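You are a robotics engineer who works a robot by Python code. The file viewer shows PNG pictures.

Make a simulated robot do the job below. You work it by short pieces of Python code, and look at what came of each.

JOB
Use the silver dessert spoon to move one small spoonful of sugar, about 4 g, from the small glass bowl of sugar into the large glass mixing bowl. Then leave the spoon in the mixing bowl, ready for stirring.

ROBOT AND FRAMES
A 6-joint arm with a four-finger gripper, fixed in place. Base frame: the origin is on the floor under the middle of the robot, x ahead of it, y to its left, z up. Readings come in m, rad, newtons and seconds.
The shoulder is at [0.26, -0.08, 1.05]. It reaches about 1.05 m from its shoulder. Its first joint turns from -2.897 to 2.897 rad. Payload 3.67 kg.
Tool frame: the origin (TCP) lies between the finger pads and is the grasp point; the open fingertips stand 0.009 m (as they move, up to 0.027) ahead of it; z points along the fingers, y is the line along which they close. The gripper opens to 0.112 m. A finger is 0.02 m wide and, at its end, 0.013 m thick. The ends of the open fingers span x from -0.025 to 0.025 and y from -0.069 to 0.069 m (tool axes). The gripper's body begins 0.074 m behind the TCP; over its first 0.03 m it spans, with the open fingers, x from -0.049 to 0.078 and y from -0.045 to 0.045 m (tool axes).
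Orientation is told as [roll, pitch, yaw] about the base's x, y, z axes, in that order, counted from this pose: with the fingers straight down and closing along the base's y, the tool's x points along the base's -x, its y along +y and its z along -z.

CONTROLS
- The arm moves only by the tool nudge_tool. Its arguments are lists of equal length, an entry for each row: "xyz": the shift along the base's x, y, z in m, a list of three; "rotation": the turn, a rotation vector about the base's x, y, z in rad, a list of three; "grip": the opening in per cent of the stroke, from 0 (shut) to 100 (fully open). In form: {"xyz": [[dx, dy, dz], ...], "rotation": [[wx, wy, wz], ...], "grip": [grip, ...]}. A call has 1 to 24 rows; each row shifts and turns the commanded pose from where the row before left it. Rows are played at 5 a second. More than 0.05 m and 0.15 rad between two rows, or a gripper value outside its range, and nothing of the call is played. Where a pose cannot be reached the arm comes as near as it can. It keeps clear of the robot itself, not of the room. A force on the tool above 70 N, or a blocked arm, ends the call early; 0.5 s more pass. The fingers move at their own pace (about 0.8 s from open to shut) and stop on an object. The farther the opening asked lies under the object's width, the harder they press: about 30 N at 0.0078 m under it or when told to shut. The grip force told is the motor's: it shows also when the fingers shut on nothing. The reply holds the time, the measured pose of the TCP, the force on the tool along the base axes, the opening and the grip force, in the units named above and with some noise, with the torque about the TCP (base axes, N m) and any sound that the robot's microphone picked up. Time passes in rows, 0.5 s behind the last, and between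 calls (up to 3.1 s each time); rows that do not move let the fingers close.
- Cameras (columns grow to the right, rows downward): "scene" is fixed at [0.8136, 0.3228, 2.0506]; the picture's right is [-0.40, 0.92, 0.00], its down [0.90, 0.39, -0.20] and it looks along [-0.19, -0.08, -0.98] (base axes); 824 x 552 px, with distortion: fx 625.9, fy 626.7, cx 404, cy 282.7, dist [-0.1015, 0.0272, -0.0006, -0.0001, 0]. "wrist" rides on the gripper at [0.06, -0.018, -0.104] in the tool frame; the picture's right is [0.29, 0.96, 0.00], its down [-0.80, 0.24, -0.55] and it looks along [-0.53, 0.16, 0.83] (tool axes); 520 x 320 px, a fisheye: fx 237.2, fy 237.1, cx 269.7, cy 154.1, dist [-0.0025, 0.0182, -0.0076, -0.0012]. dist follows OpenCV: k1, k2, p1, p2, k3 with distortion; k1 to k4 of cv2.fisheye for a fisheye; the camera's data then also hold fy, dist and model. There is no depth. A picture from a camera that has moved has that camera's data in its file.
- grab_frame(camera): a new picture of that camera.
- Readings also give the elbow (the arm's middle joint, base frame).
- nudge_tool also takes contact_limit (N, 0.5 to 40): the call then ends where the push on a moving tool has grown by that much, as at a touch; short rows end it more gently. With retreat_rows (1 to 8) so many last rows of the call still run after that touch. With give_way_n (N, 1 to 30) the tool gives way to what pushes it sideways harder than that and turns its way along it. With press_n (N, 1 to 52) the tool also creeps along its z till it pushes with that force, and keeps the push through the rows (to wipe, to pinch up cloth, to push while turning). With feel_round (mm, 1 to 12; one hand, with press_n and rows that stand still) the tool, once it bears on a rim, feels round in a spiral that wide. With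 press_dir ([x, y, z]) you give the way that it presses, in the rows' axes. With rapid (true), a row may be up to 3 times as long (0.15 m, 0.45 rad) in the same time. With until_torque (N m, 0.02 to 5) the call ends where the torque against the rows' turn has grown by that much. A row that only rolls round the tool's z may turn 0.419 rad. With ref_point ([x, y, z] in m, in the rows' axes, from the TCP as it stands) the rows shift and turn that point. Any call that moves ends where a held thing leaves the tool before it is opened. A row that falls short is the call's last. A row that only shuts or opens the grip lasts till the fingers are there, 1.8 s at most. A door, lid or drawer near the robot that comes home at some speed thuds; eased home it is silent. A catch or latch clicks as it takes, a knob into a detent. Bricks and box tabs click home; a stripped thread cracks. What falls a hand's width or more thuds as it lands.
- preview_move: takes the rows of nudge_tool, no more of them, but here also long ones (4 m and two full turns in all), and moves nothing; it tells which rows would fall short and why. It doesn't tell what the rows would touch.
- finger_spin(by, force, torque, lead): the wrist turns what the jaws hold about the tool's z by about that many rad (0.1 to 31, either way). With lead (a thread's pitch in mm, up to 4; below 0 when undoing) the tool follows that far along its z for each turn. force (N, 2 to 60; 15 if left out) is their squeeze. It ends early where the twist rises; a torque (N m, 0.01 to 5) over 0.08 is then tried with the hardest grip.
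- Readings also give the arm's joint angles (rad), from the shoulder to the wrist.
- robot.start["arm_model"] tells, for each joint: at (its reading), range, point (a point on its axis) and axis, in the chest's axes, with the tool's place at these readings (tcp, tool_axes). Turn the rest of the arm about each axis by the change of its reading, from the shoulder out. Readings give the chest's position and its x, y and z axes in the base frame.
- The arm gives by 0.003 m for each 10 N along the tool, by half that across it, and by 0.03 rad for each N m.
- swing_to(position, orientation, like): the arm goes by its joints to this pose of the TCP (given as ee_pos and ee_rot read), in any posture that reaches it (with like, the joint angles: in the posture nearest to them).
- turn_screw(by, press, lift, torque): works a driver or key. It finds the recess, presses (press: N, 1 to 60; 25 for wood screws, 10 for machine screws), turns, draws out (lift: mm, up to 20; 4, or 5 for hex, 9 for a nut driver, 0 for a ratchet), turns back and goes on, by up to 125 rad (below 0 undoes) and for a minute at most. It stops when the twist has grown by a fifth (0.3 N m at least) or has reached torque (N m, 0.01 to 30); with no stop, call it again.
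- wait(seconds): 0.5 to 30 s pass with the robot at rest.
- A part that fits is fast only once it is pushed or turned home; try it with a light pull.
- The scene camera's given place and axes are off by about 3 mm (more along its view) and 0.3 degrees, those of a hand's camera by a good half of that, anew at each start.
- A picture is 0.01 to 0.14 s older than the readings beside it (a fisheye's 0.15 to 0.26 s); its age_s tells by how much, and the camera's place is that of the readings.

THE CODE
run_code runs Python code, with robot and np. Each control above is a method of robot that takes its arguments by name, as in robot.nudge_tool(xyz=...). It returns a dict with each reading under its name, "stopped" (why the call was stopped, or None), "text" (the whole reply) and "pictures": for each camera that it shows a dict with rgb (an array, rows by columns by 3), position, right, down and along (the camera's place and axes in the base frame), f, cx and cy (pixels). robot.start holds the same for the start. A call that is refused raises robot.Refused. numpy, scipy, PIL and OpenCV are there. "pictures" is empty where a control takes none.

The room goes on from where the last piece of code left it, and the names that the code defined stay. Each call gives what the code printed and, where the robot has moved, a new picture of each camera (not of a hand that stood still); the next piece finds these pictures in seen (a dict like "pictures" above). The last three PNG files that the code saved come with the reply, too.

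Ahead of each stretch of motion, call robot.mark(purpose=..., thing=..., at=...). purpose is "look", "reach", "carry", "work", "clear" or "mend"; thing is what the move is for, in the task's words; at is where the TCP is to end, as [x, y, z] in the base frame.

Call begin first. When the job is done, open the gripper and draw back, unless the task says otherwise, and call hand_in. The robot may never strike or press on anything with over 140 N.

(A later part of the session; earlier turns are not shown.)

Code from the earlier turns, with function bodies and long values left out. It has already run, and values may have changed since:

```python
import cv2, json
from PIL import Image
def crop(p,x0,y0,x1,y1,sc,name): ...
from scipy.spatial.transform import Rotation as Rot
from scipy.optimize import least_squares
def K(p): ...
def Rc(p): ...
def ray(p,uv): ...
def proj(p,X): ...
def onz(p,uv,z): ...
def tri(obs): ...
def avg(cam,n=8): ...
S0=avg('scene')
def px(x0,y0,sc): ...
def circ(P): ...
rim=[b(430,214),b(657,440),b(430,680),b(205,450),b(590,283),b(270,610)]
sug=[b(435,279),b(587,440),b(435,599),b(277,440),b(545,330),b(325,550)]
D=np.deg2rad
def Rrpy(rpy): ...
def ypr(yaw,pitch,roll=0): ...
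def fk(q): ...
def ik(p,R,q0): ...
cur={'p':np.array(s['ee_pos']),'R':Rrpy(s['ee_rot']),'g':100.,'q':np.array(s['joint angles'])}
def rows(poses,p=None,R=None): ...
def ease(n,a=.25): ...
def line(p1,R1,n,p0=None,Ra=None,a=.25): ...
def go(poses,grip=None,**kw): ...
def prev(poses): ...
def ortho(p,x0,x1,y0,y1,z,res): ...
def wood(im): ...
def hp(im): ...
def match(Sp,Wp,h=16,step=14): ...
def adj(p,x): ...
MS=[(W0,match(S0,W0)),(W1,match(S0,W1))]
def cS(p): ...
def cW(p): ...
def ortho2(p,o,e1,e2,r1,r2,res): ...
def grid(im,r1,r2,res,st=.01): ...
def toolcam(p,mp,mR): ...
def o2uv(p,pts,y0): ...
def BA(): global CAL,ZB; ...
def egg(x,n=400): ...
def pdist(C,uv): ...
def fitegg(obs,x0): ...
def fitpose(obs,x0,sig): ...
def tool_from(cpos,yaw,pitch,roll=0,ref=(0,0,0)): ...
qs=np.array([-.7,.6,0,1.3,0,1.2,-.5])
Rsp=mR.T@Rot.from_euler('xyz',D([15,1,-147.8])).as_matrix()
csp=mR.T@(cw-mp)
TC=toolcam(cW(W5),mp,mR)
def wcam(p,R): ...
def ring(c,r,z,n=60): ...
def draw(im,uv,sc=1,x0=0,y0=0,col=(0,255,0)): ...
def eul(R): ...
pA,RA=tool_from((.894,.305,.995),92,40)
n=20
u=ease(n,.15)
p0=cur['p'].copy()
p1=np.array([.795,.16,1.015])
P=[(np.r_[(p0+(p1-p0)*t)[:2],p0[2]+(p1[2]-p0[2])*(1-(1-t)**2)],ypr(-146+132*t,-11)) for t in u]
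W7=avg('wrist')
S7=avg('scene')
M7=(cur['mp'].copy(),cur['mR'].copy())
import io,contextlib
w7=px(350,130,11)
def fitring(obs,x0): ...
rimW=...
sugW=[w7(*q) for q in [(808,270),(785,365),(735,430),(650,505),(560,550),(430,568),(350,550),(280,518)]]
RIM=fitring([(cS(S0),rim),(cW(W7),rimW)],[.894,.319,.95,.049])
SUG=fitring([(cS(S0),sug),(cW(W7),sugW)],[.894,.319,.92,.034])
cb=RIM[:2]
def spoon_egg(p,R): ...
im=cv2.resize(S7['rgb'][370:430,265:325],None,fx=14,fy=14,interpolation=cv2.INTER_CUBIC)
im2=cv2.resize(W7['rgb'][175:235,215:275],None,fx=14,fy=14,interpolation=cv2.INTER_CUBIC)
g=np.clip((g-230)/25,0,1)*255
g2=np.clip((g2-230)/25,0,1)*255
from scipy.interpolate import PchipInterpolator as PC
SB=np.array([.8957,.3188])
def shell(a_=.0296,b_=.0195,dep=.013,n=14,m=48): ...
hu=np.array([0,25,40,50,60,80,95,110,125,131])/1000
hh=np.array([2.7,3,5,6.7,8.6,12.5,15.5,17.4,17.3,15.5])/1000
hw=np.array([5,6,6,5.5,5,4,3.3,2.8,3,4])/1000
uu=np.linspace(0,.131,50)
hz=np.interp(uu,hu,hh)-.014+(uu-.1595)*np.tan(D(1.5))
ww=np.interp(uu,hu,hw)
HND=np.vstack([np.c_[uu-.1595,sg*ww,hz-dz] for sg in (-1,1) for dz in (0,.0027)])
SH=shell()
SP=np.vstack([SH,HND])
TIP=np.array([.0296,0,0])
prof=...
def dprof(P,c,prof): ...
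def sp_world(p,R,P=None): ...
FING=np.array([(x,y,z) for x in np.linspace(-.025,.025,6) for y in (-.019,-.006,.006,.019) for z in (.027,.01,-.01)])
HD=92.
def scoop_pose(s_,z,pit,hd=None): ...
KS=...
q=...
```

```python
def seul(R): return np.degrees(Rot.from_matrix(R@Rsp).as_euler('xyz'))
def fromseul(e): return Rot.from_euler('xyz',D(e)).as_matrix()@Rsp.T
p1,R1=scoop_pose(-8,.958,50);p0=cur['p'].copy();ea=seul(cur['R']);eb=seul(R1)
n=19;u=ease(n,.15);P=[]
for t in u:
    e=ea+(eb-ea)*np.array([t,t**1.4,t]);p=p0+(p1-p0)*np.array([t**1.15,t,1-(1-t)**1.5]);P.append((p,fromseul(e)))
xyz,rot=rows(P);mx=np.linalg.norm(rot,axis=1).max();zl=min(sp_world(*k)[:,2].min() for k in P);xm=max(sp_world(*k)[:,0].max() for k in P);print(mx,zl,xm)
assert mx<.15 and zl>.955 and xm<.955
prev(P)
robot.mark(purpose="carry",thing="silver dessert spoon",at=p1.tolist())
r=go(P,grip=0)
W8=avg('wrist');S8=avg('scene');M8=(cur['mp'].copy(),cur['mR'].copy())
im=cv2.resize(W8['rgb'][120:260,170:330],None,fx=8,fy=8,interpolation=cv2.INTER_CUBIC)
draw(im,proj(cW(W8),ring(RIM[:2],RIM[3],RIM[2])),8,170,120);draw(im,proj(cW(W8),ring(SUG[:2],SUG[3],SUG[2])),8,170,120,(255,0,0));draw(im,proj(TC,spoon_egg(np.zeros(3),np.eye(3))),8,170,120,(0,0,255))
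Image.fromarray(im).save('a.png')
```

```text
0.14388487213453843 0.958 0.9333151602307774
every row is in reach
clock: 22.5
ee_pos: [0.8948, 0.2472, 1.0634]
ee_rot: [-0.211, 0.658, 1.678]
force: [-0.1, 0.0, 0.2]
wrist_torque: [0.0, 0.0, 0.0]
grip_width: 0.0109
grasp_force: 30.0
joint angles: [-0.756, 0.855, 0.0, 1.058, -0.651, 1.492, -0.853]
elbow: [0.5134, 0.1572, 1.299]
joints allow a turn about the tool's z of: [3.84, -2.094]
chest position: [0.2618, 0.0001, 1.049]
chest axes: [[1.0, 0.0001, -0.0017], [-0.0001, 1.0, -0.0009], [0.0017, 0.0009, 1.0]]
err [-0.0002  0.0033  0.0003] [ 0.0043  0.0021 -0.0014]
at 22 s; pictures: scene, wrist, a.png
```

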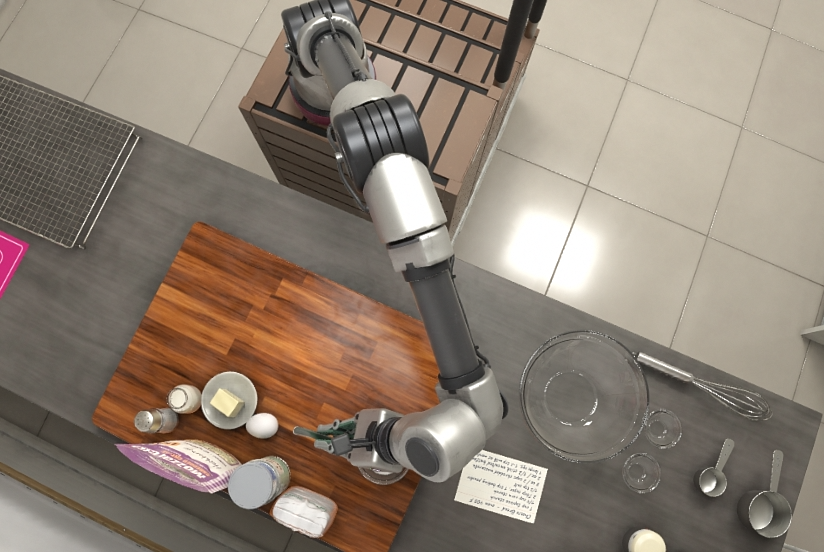

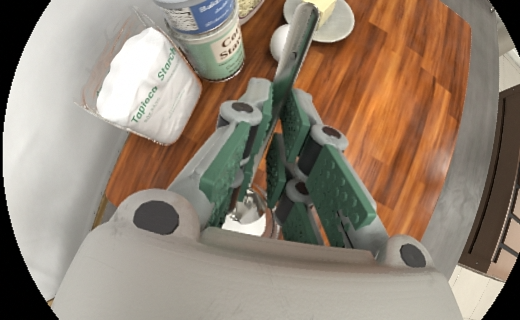

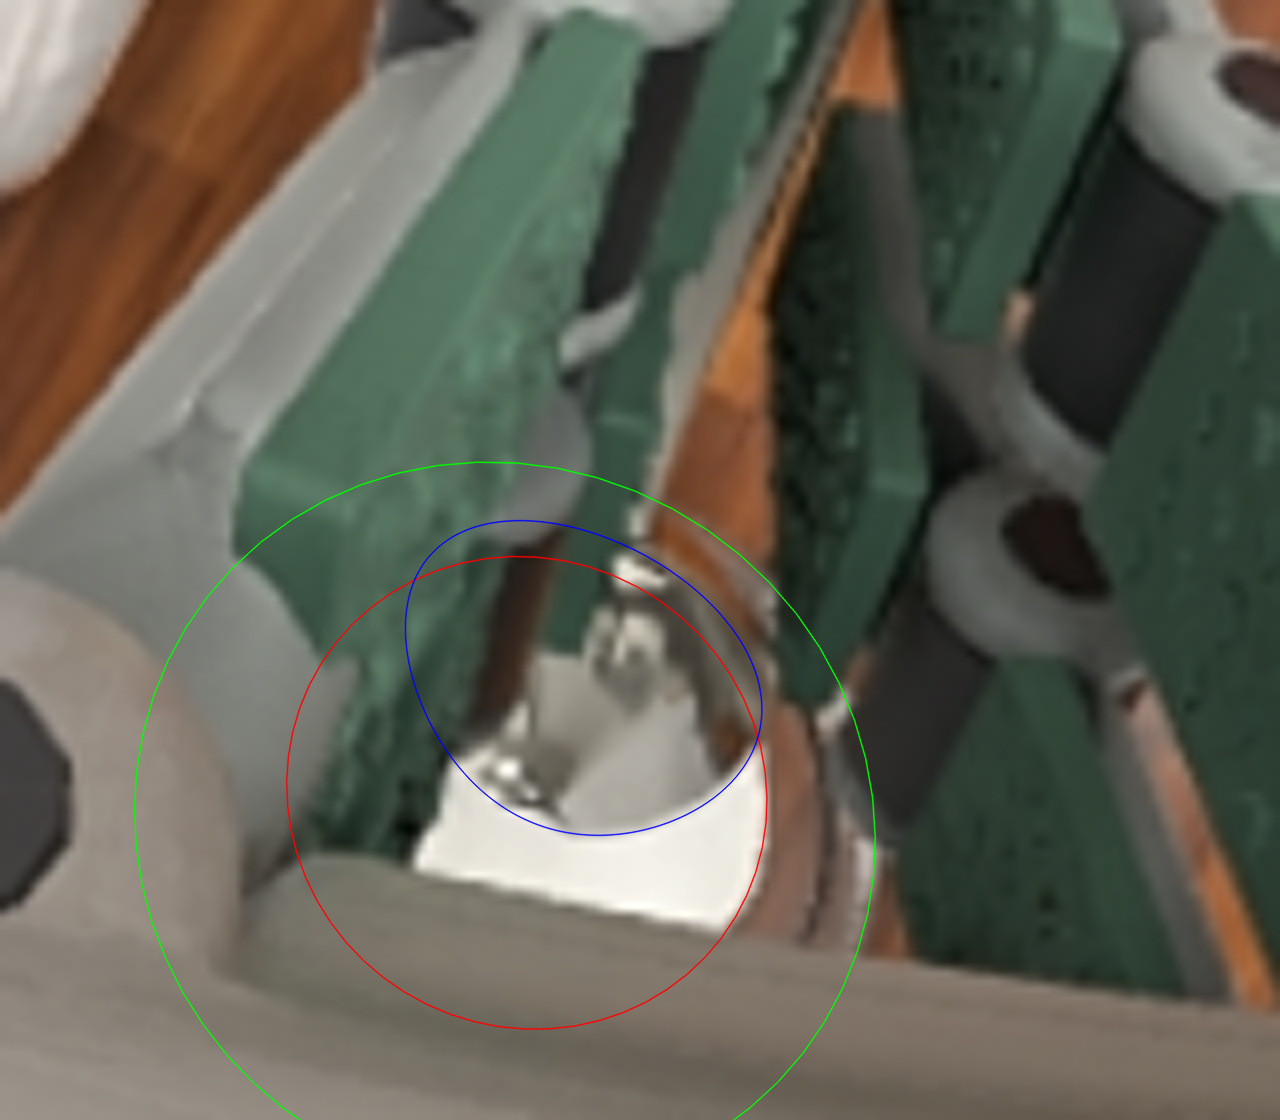

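```python
OFF=np.array([-.0003,.003,.0004])
KT=[(0,(-8,.958,50)),(3,(-7,.935,50)),(5,(-4.5,.918,50)),(7,(0.5,.9097,47.5)),(10,(10,.9092,40)),(13,(19,.9105,32)),(16,(26,.915,26)),(19,(31,.923,19)),(22,(33,.936,11)),(25,(32,.955,3)),(28,(30,.975,0))]
SC=PC([k[0] for k in KT],np.array([k[1] for k in KT]))
def cmd(pr): return (pr[0]-OFF,pr[1])
P=[cmd(scoop_pose(*SC(t))) for t in range(1,14)]
print([round(dprof(sp_world(p+OFF,R,SH),SB,prof).min()*1e3,1) for p,R in P])
robot.mark(purpose="work",thing="sugar in the small glass bowl",at=cmd(scoop_pose(*SC(28)))[0].tolist())
r=go(P,grip=0)
def look(n=8):
    Wn=avg('wrist',n);Sn=avg('scene',n);return Wn,Sn,(cur['mp'].copy(),cur['mR'].copy())
W9,S9,M9=look()
def show(Wn,Sn,Mn,name='a.png',ov=True):
    im2=cv2.resize(Wn['rgb'][175:235,215:275],None,fx=13,fy=13,interpolation=cv2.INTER_CUBIC)
    if ov: draw(im2,proj(TC,spoon_egg(np.zeros(3),np.eye(3))),13,215,175)
    uv=proj(cS(Sn),spoon_egg(*Mn));x0,y0=(uv.mean(0)-39).astype(int)
    im=cv2.resize(Sn['rgb'][y0:y0+78,x0:x0+78],None,fx=10,fy=10,interpolation=cv2.INTER_CUBIC)
    if ov: draw(im,uv,10,x0,y0)
    Image.fromarray(np.hstack([im,im2])).save(name)
show(W9,S9,M9);print(sp_world(*M9,TIP[None]),seul(M9[1]))
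```

```text
[np.float64(20.3), np.float64(14.9), np.float64(10.0), np.float64(5.7), np.float64(3.8), np.float64(3.7), np.float64(4.1), np.float64(3.6), np.float64(3.3), np.float64(3.0), np.float64(2.8), np.float64(2.9), np.float64(3.1)]
clock: 26.1
ee_pos: [0.8942, 0.2392, 0.9896]
ee_rot: [-0.235, 0.353, 1.664]
force: [0.3, -0.6, 0.0]
wrist_torque: [0.01, -0.01, -0.01]
grip_width: 0.0109
grasp_force: 29.7
joint angles: [-0.691, 0.773, 0.0, 1.299, -0.473, 1.114, -0.792]
elbow: [0.5096, 0.1283, 1.3271]
joints allow a turn about the tool's z of: [3.665, -2.094]
chest position: [0.2618, -0.0001, 1.049]
chest axes: [[1.0, -0.0001, -0.0017], [0.0, 1.0, -0.0007], [0.0017, 0.0007, 1.0]]
err [-0.0012  0.0006  0.0002] [-0.0041  0.0014 -0.0031]
[[0.8944 0.335  0.9099]] [ 0.1009 32.2341 91.8739]
at 26 s; pictures: scene, wrist, a.png
```

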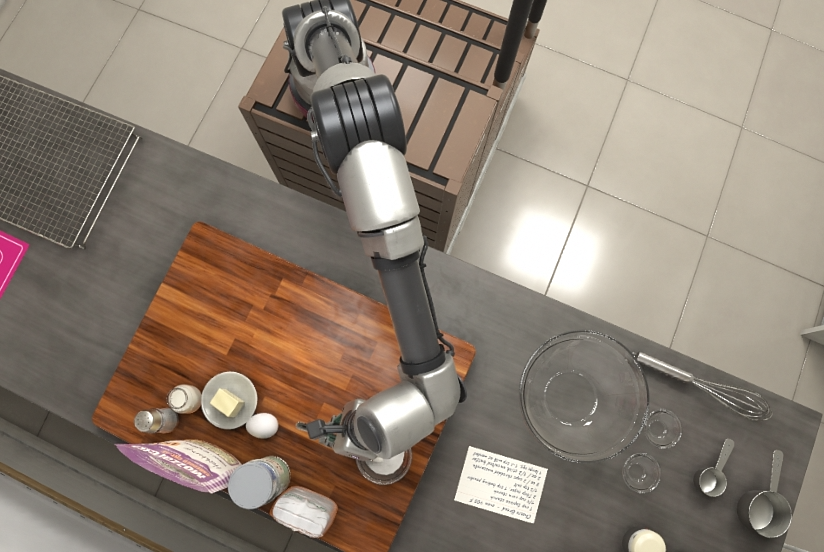

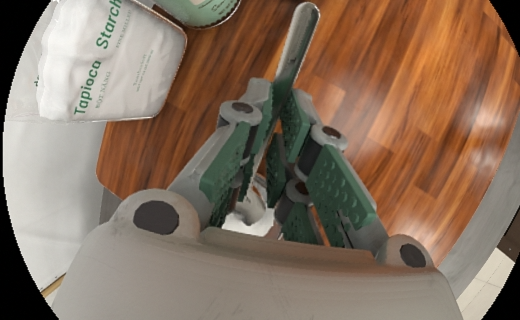

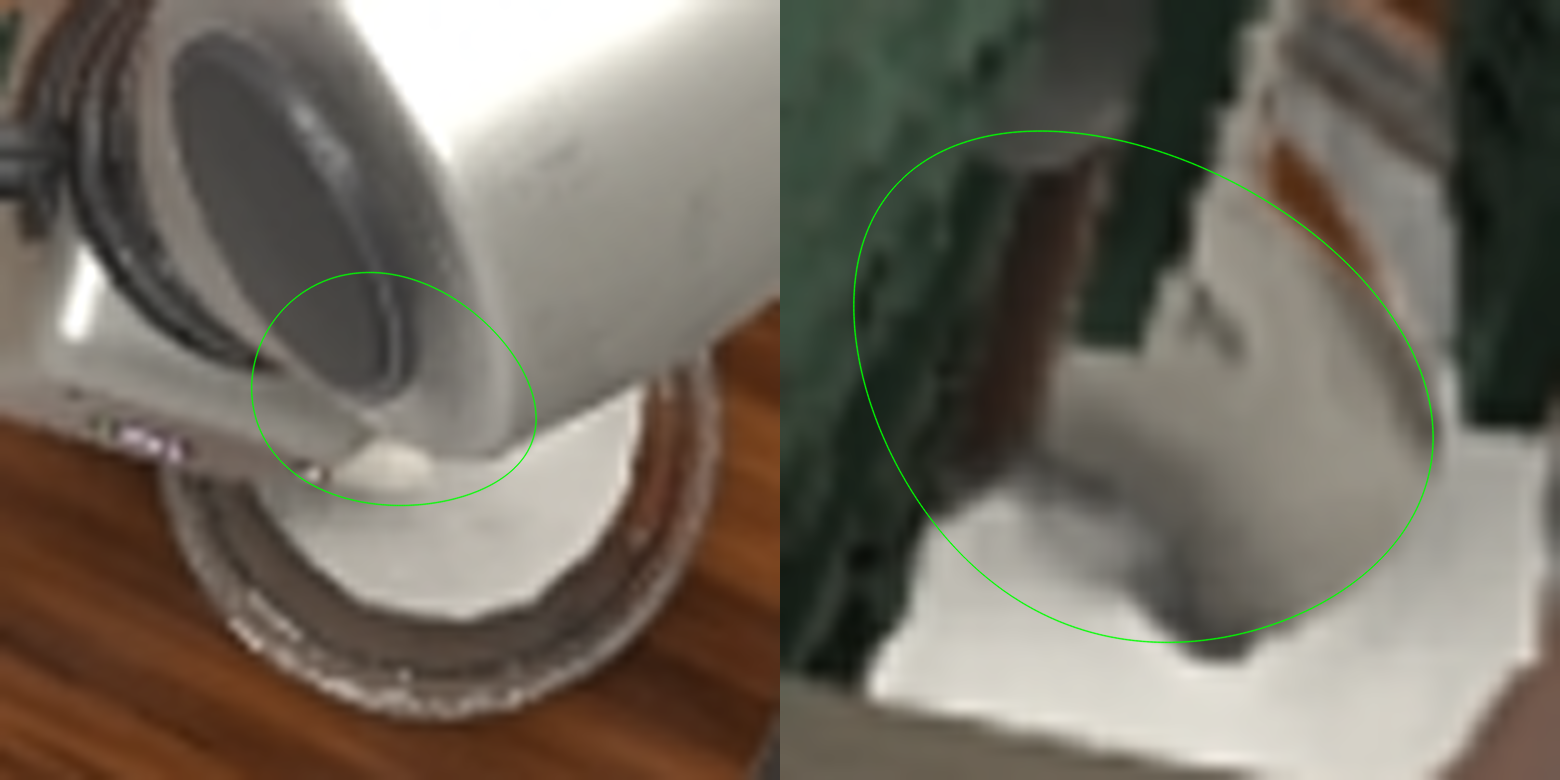

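```python
Image.fromarray(np.hstack([cv2.resize(p['rgb'][165:245,210:290],None,fx=9,fy=9,interpolation=cv2.INTER_LANCZOS4) for p in (W8,W9)])).save('a.png')
Image.fromarray(np.hstack([cv2.resize(p['rgb'][415:495,345:425],None,fx=9,fy=9,interpolation=cv2.INTER_LANCZOS4) for p in (S7,S9)])).save('b.png')
Image.fromarray(np.hstack([cv2.resize(p['rgb'][0:130,250:330],None,fx=6,fy=6,interpolation=cv2.INTER_LANCZOS4) for p in (W7,W8,W9)])).save('c.png')
```

```text
at 26 s; pictures: a.png, b.png, c.png
```

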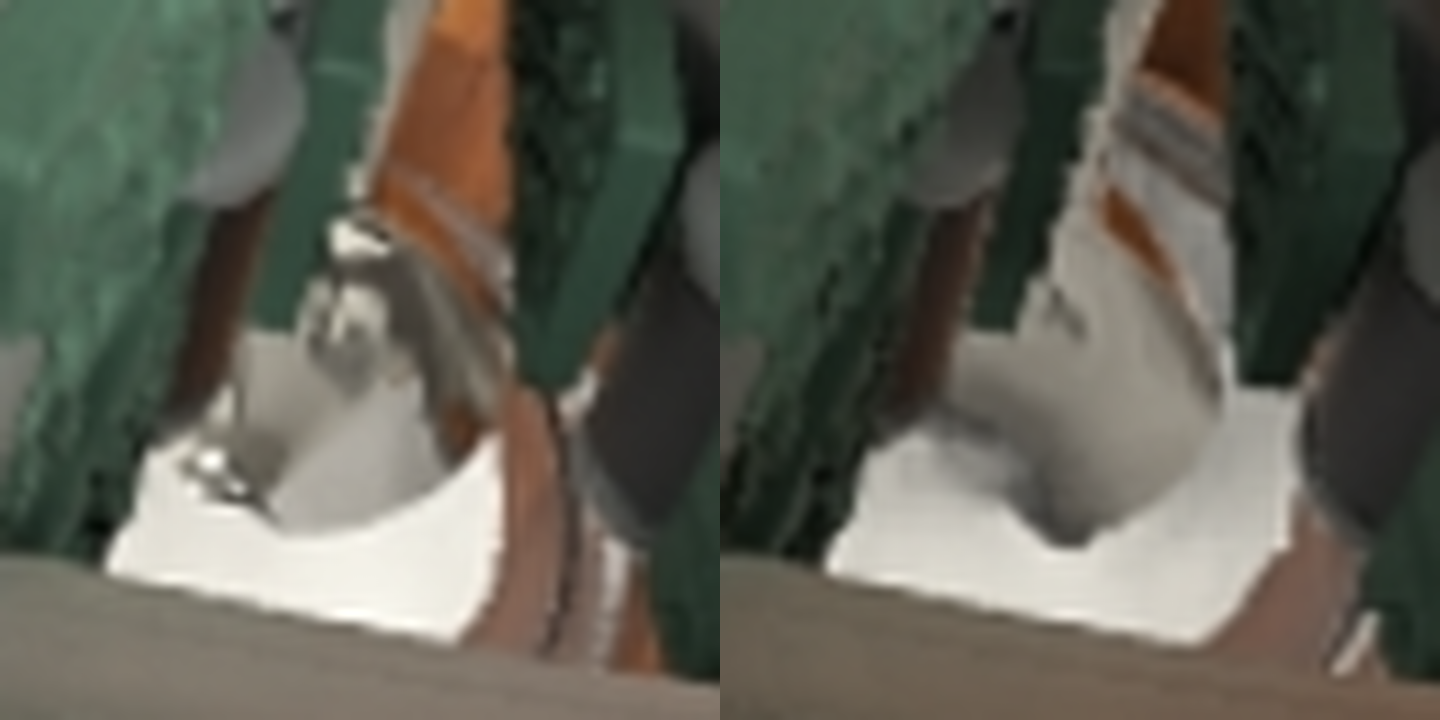

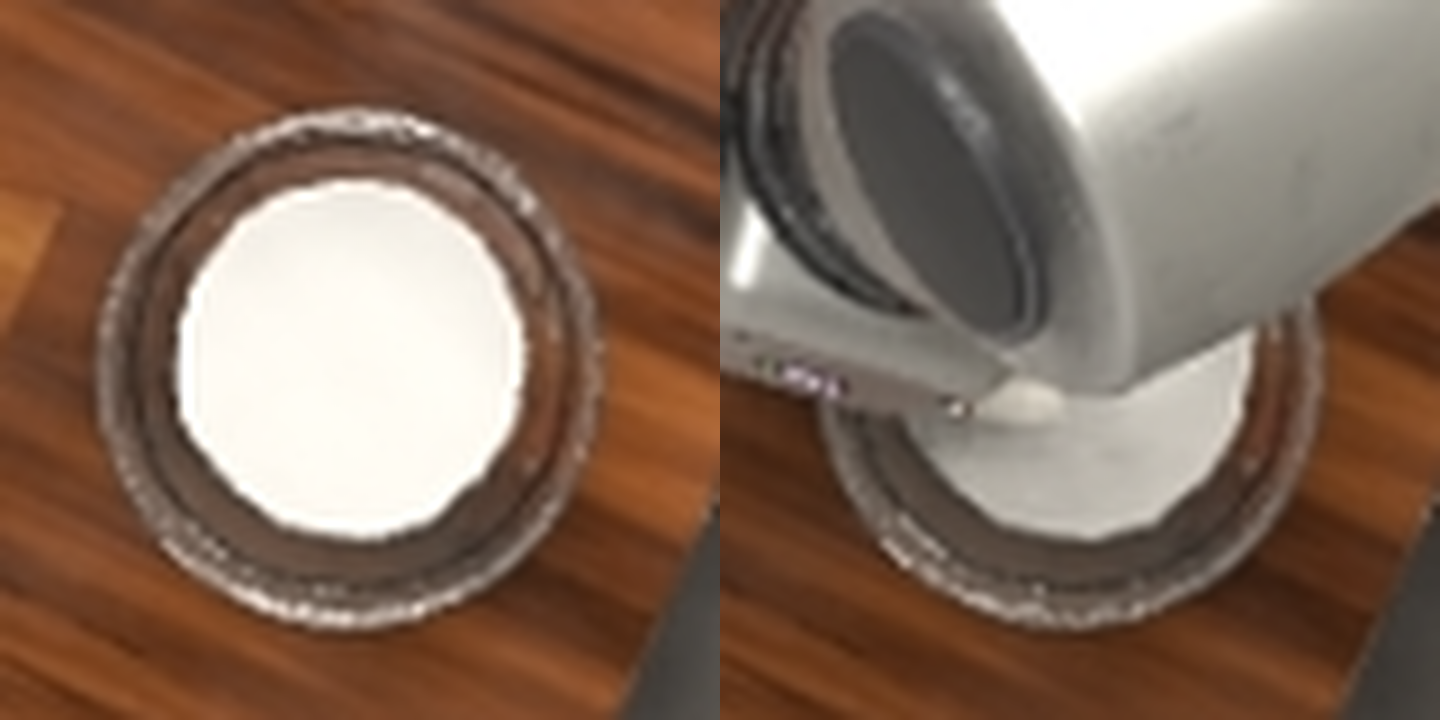

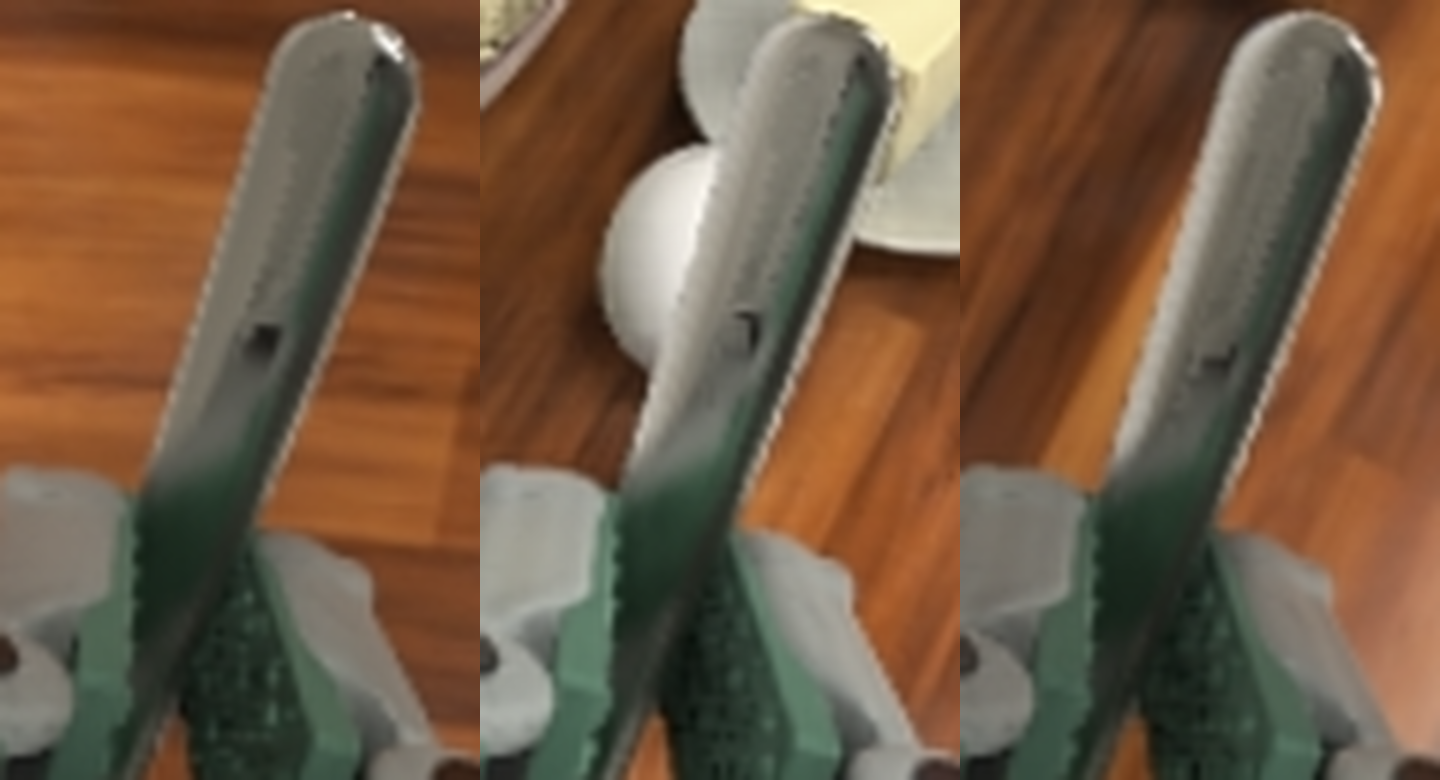

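```python
P=[]
for t in range(14,29):
    OFF=np.array([-.0007,np.interp(t,[13,16],[.003,.0008]),.0003]);P.append(cmd(scoop_pose(*SC(t))))
r=go(P,grip=0)
W10,S10,M10=look()
show(W10,S10,M10);show(W10,S10,M10,'b.png',False);print(sp_world(*M10,TIP[None]),seul(M10[1]))
```

```text
clock: 29.7
ee_pos: [0.8948, 0.2242, 0.9905]
ee_rot: [-0.27, -0.206, 1.665]
force: [-0.3, -0.1, -0.8]
wrist_torque: [-0.06, -0.01, -0.03]
grip_width: 0.0109
grasp_force: 30.0
joint angles: [-0.522, 0.621, 0.0, 1.463, 0.103, 0.728, -1.18]
elbow: [0.5025, 0.0578, 1.3709]
joints allow a turn about the tool's z of: [4.189, -1.745]
chest position: [0.2618, -0.0004, 1.049]
chest axes: [[1.0, 0.0, -0.0017], [0.0, 1.0, -0.0004], [0.0017, 0.0004, 1.0]]
err [-0.0015 -0.0002 -0.0006] [-0.0025 -0.0005  0.0009]
[[0.8937 0.3477 0.9738]] [-0.0216  0.1452 92.0489]
at 30 s; pictures: scene, wrist, a.png, b.png
```

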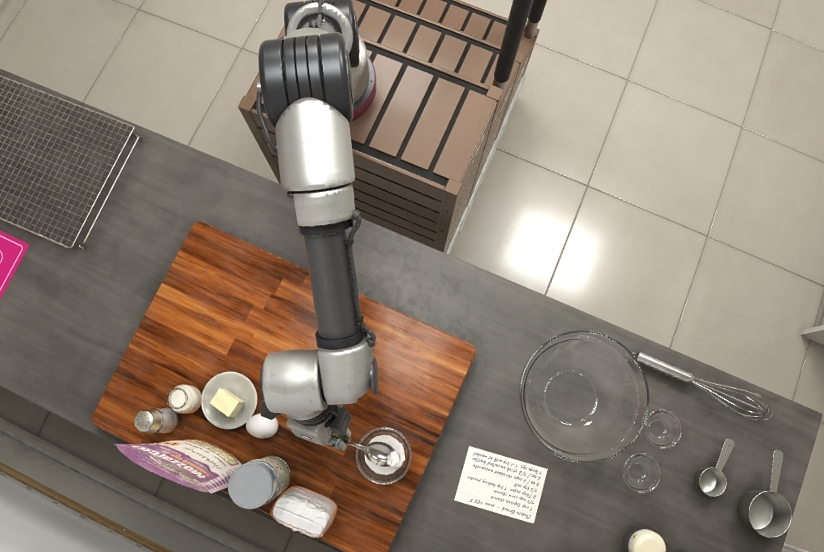

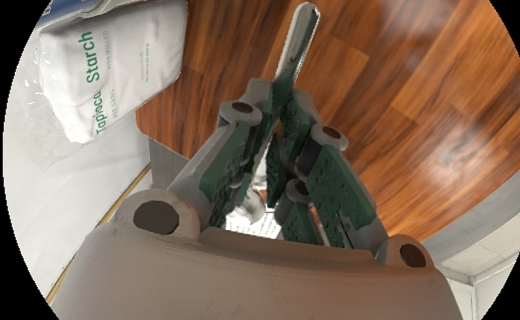

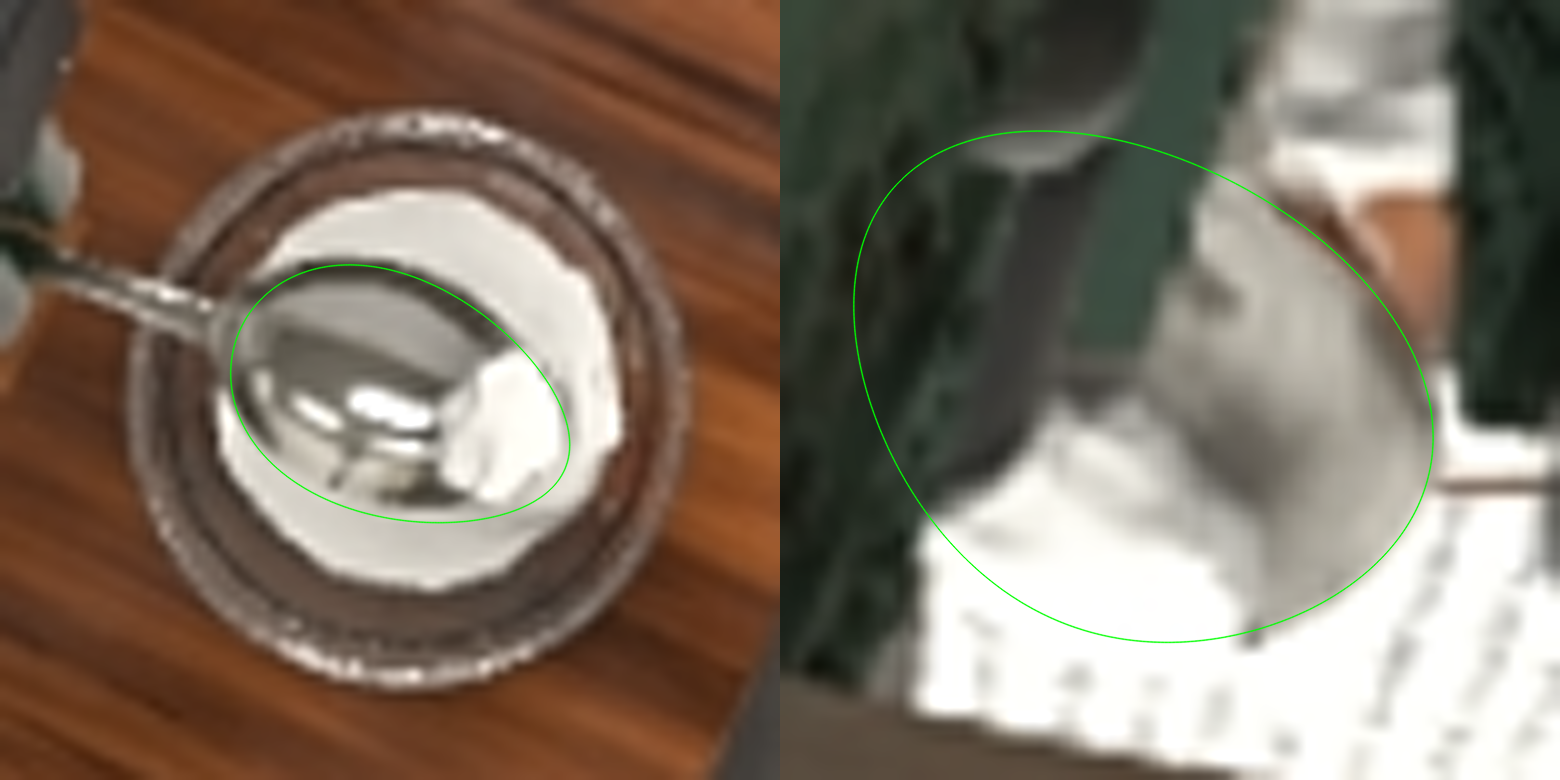

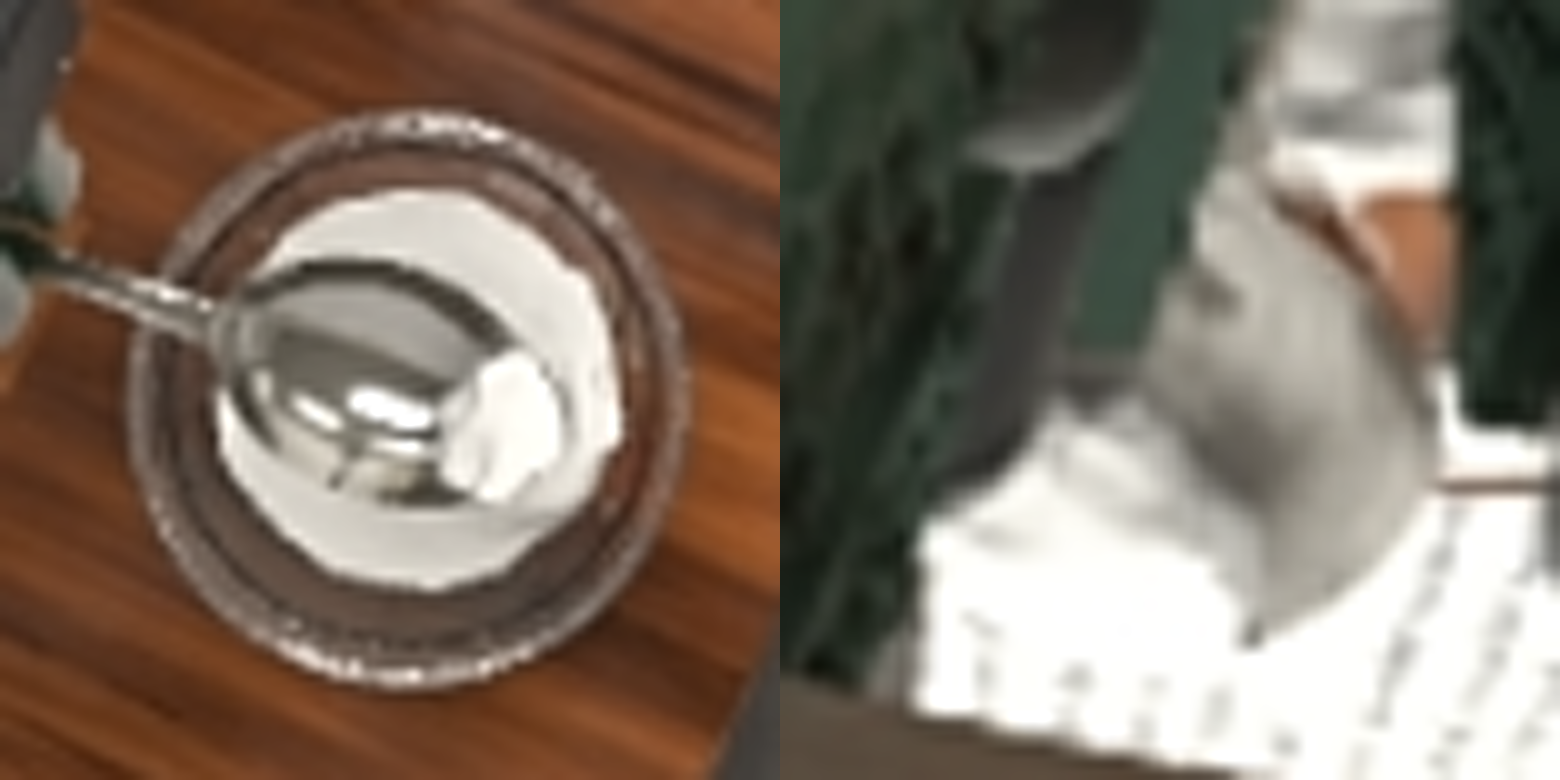

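```python
import shutil,os
print(shutil.which('gcc'),shutil.which('cc'),os.cpu_count())
try:
    import numba;print(numba.__version__)
except Exception as e: print(e)
for Wn in (W8,W9,W10): MS.append((Wn,match(S0,Wn,step=12)));print(len(MS[-1][1]))
MS=[m_ for m_ in MS if len(m_[1])>2]
with contextlib.redirect_stdout(io.StringIO()): BA()
print(CAL[:13]);print(CAL[13:].reshape(-1,6))
RIM=fitring([(cS(S0),rim),(cW(W7),rimW)],[.894,.319,.95,.049])
SUG=fitring([(cS(S0),sug),(cW(W7),sugW)],[.894,.319,.92,.034])
sil=[w7(*q) for q in [(176,560),(183,510),(203,455),(240,370),(290,275),(350,205),(430,150),(520,105),(600,87),(680,92),(750,118),(820,158),(900,200),(960,250)]]
for z in np.arange(.9015,.945,.003):
    rr=np.linalg.norm(onz(cW(W7),sil,z)[:,:2]-RIM[:2],axis=1);print('%.4f %.1f %.1f'%(z,rr[:7].min()*1e3,rr[5:].min()*1e3),rr.argmin())
def spcam(p,Mn):
    return toolcam(p,Mn[0]+Mn[1]@csp,Mn[1]@Rsp)
ra,rb,rs=(-.04,.045),(-.03,.03),.00012
ex,ey=np.eye(3)[0],-np.eye(3)[1]
def wsp(Wn):
    q=toolcam(TC,csp,Rsp);q['rgb']=Wn['rgb'];return q
cams=[spcam(cS(S7),M7),spcam(cS(S10),M10),wsp(W8),wsp(W10),wsp(W7),wsp(W9)]
ims=[grid(ortho2(p,np.zeros(3),ex,ey,ra,rb,rs),ra,rb,rs) for p in cams]
Image.fromarray(np.vstack([np.hstack(ims[i:i+2]) for i in (0,2,4)])).save('a.png');print([p['position'] for p in cams])
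```

```text
None None 2
No module named 'numba'
37
3
9
[-0.0002  0.0011 -0.0028 -0.0003 -0.0006 -0.0019  0.0007 -0.0001 -0.0002  0.0008  0.0015  0.0011  0.9011]
[[ 0.      0.0004  0.0001  0.0001 -0.0005  0.0006]
 [ 0.0001  0.0001 -0.0002 -0.0011 -0.0007  0.0014]
 [ 0.0005 -0.0001  0.0002  0.      0.0025  0.0008]
 [-0.0007  0.      0.0003 -0.0007 -0.0024 -0.0014]
 [ 0.0002 -0.0003  0.0001  0.0008  0.0012 -0.0002]
 [-0.0002  0.0002  0.0001 -0.0006 -0.0012  0.0002]
 [-0.      0.0001  0.0001 -0.0007 -0.0003  0.0001]
 [ 0.0001 -0.0004  0.0004  0.0016  0.0016  0.    ]
 [-0.0003  0.     -0.0002  0.0003 -0.0003  0.0001]
 [-0.0002  0.0001 -0.0019  0.0003 -0.0005 -0.0007]
 [ 0.0005 -0.0001 -0.0002  0.0009  0.0027  0.0002]]
[0.8963 0.3198 0.9437 0.0484] 0.4029145583787838
[0.8964 0.3188 0.9179 0.0343] 0.27759181725326965
0.9015 23.2 23.2 6
0.9045 26.4 26.4 6
0.9075 29.6 29.6 6
0.9105 32.6 32.8 4
0.9135 35.0 35.7 4
0.9165 37.1 38.6 3
0.9195 38.7 40.3 3
0.9225 40.6 41.2 3
0.9255 42.7 42.4 11
0.9285 44.3 43.9 11
0.9315 45.9 45.6 11
0.9345 47.6 46.8 12
0.9375 48.4 48.0 12
0.9405 49.6 48.6 13
0.9435 51.0 49.4 13
[array([-0.1384,  0.4283,  0.9759]), array([0.0053, 0.079 , 1.0793]), array([-0.1739,  0.009 ,  0.1058]), array([-0.1739,  0.009 ,  0.1058]), array([-0.1739,  0.009 ,  0.1058]), array([-0.1739,  0.009 ,  0.1058])]
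at 30 s; pictures: a.png
```

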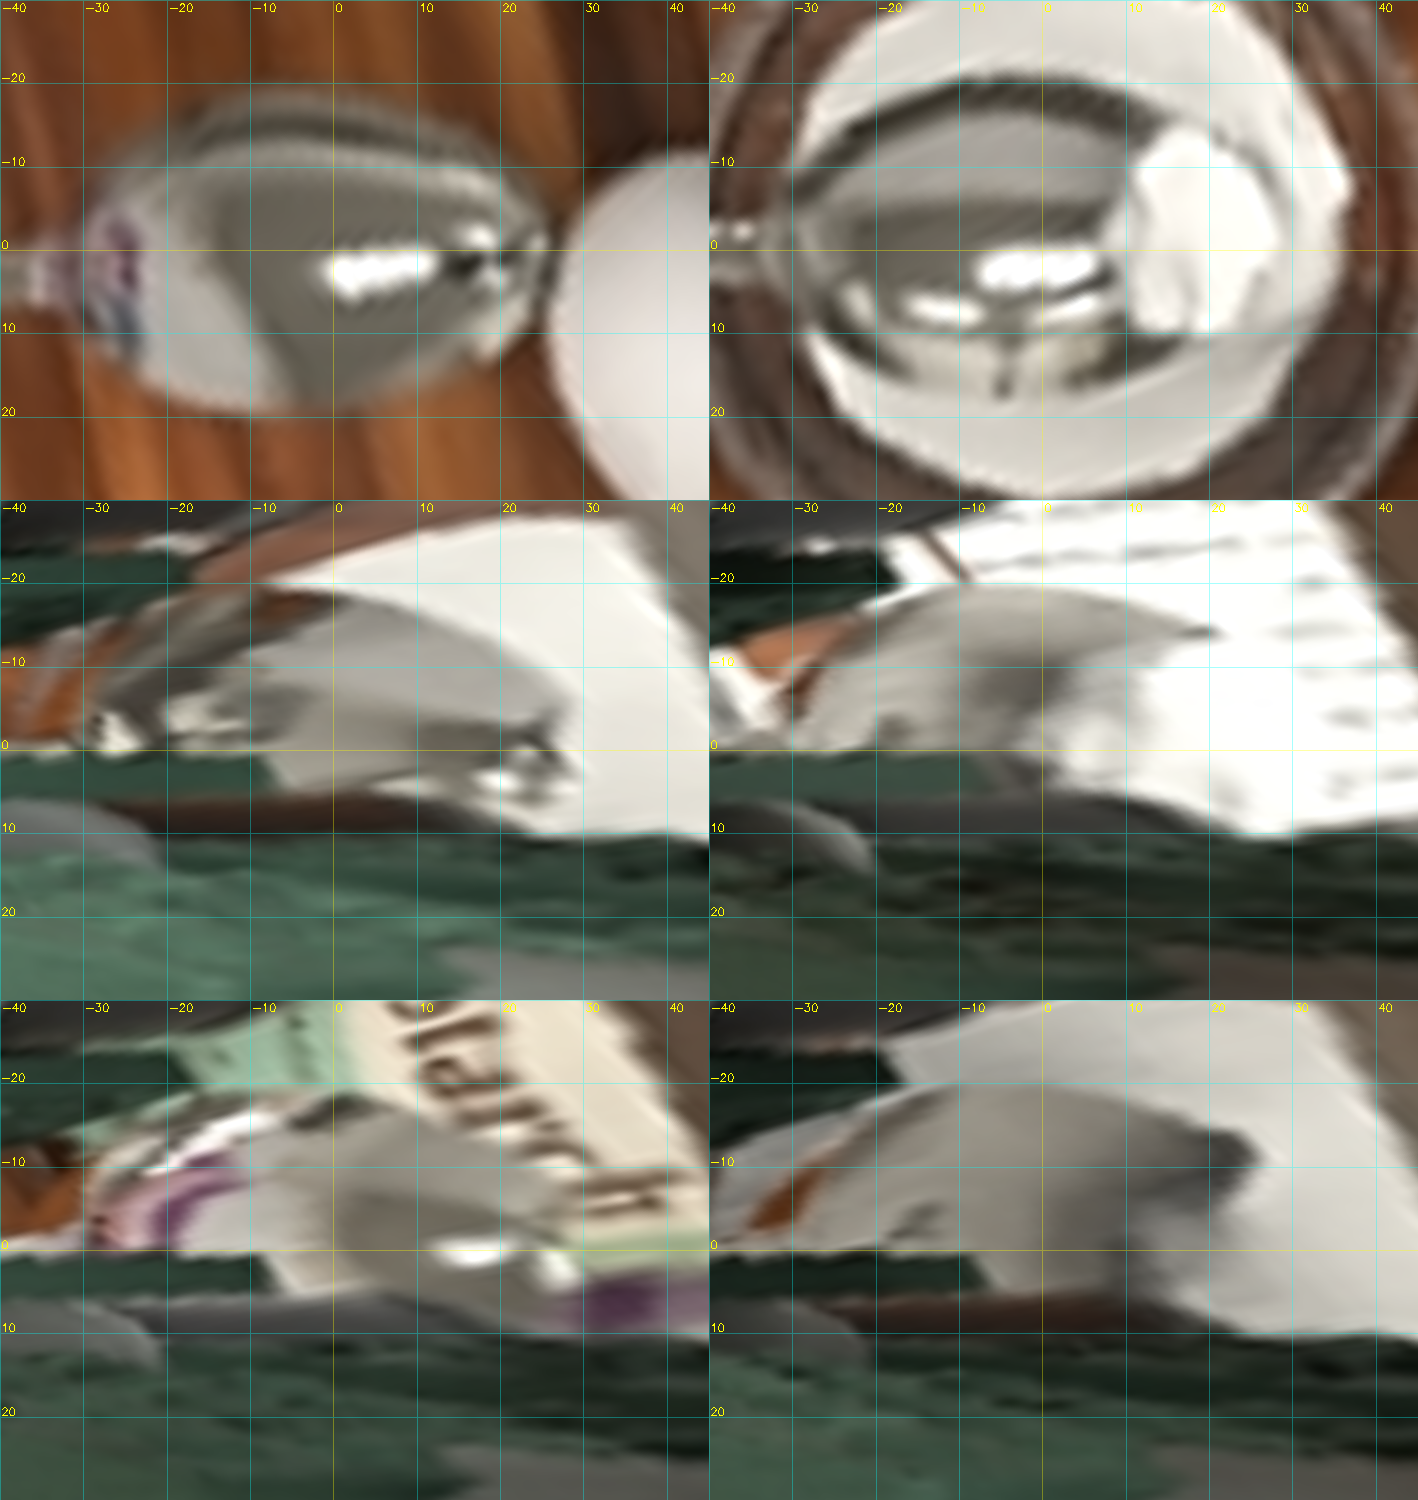

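```python
csp_old=csp.copy();csp=csp_old+Rsp@np.array([-.0018,.0005,.0011])
SB=np.array([.8963,.3192])
prof=np.array([(0,.9045),(.019,.9045),(.023,.9065),(.0265,.909),(.0302,.9128),(.0343,.918),(.0375,.924),(.040,.930),(.043,.938),(.0445,.944),(.0485,.944),(.0485,.938)])
wall=prof[1:]
def chk(KS):
    q=cur['q']
    for k in KS:
        p,R=scoop_pose(*k);q,e=ik(p,R,q);Sw=sp_world(p,R,SH);near=Sw[:,1]<SB[1]
        print(np.array(k),'near %.1f far %.1f handle %.1f fing %.1f low %.4f'%(np.abs(dprof(Sw[near],SB,wall)).min()*1e3,dprof(Sw[~near],SB,wall).min()*1e3 if (~near).any() else 99,np.abs(dprof(sp_world(p,R,HND),SB,prof)).min()*1e3,np.abs(dprof(FING@R.T+p,SB,prof)).min()*1e3,Sw[:,2].min()),round(e,4))
chk([(20,.955,15),(8,.936,32),(-1,.924,47),(-2,.917,50),(-1,.911,50),(0,.908,50),(0,.905,50),(2,.905,48),(8,.906,43),(14,.906,39),(19,.9068,36),(24,.909,31),(29,.9135,26),(33,.9195,21),(35.5,.927,15),(35,.940,7),(32,.956,0)])
```

```text
[20.     0.955 15.   ] near 21.6 far 26.9 handle 25.3 fing 34.9 low 0.9486 0.0
[ 8.     0.936 32.   ] near 11.5 far 29.5 handle 21.2 fing 42.6 low 0.9341 0.0
[-1.     0.924 47.   ] near 7.4 far 99.0 handle 21.3 fing 46.7 low 0.9238 0.0
[-2.     0.917 50.   ] near 5.7 far 99.0 handle 16.6 fing 42.6 low 0.9170 0.0
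[-1.     0.911 50.   ] near 5.1 far 99.0 handle 11.2 fing 36.8 low 0.9110 0.0
[ 0.     0.908 50.   ] near 5.1 far 19.3 handle 9.1 fing 33.6 low 0.9080 0.0
[ 0.     0.905 50.   ] near 4.0 far 19.0 handle 6.9 fing 31.0 low 0.9050 0.0
[ 2.     0.905 48.   ] near 4.5 far 12.6 handle 6.6 fing 29.2 low 0.9049 0.0
[ 8.     0.906 43.   ] near 7.1 far 9.8 handle 7.5 fing 24.7 low 0.9056 0.0
[14.     0.906 39.   ] near 9.2 far 5.2 handle 6.8 fing 19.4 low 0.9051 0.0
[19.      0.9068 36.    ] near 10.4 far 2.1 handle 6.7 fing 15.4 low 0.9056 0.0
[24.     0.909 31.   ] near 11.9 far 1.5 handle 4.7 fing 11.5 low 0.9069 0.0
[29.      0.9135 26.    ] near 14.9 far 1.3 handle 4.1 fing 8.6 low 0.9103 0.0
[33.      0.9195 21.    ] near 19.1 far 1.9 handle 4.0 fing 6.8 low 0.9150 0.0
[35.5    0.927 15.   ] near 21.5 far 3.0 handle 3.2 fing 6.2 low 0.9206 0.0
[35.    0.94  7.  ] near 20.9 far 8.2 handle 5.0 fing 8.3 low 0.9304 0.0
[32.     0.956  0.   ] near 21.1 far 17.3 handle 11.1 fing 12.4 low 0.9430 0.0
at 30 s; pictures: none, as the robot has not moved
```

```python
tp=sp_world(cur['p']+OFF,cur['R'],TIP[None])[0];print(tp)
KT=[(0,((tp[1]-SB[1])*1e3,tp[2],0)),(1,(25,.968,4)),(3,(16,.950,19)),(5,(7,.935,34)),(7,(-.5,.922,47)),(9,(-2,.914,50))]
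SC=PC([k[0] for k in KT],np.array([k[1] for k in KT]))
P=[]
for t in range(1,10):
    OFF=np.array([-.0008,np.interp(t,[0,3],[.0008,.0028]),.0002]);P.append(cmd(scoop_pose(*SC(t))))
print(np.linalg.norm(rows(P)[1],axis=1).max())
robot.mark(purpose="work",thing="sugar in the small glass bowl",at=cmd(scoop_pose(30,.975,0))[0].tolist())
r=go(P,grip=0)
W11,S11,M11=look(4)
P=[cmd(scoop_pose(-2+1.5*k/15,.914-.0007*k,50)) for k in range(1,16)]
r=go(P,grip=0,contact_limit=1.5)
W12,S12,M12=look()
print(sp_world(*M11,TIP[None]),sp_world(*M12,TIP[None]),seul(M12[1]))
ims=[grid(ortho2(p,np.zeros(3),ex,ey,ra,rb,rs),ra,rb,rs) for p in (wsp(W8),wsp(W9),wsp(W11),wsp(W12))]
Image.fromarray(np.vstack([np.hstack(ims[i:i+2]) for i in (0,2)])).save('a.png')
Image.fromarray(np.hstack([cv2.resize(p['rgb'][0:240,215:330],None,fx=4.5,fy=4.5,interpolation=cv2.INTER_LANCZOS4) for p in (W8,W11,W12)])).save('c.png')
```

```text
[0.8942 0.347  0.9761]
0.14160410812033428
clock: 32.5
ee_pos: [0.8944, 0.248, 1.0161]
ee_rot: [-0.215, 0.662, 1.68]
force: [-0.3, 0.4, -0.1]
wrist_torque: [0.04, 0.01, -0.02]
grip_width: 0.0109
grasp_force: 29.7
joint angles: [-0.759, 0.892, 0.0, 1.114, -0.66, 1.421, -0.794]
elbow: [0.5196, 0.1655, 1.2857]
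joints allow a turn about the tool's z of: [3.665, -2.094]
chest position: [0.2618, 0.0002, 1.049]
chest axes: [[1.0, 0.0001, -0.0017], [-0.0001, 1.0, -0.001], [0.0017, 0.001, 1.0]]
err [-0.0023  0.0002 -0.0008] [ 0.0007 -0.0015  0.003 ]
clock: 39.4
ee_pos: [0.8961, 0.2501, 1.006]
ee_rot: [-0.213, 0.66, 1.677]
force: [-0.3, 1.0, 1.3]
wrist_torque: [0.05, -0.01, 0.02]
grip_width: 0.0109
grasp_force: 30.2
joint angles: [-0.759, 0.901, 0.0, 1.126, -0.661, 1.405, -0.78]
elbow: [0.5205, 0.1653, 1.28]
joints allow a turn about the tool's z of: [3.665, -2.094]
chest position: [0.2617, 0.0001, 1.049]
chest axes: [[1.0, 0.0, -0.0017], [0.0, 1.0, -0.0009], [0.0017, 0.0009, 1.0]]
err [-0.0005  0.0008 -0.0004] [ 0.0025  0.0003 -0.0012]
[[0.8949 0.3147 0.9131]] [[0.8967 0.317  0.9031]] [ 0.0184 49.8578 91.9451]
at 46 s; pictures: scene, wrist, a.png, c.png
```

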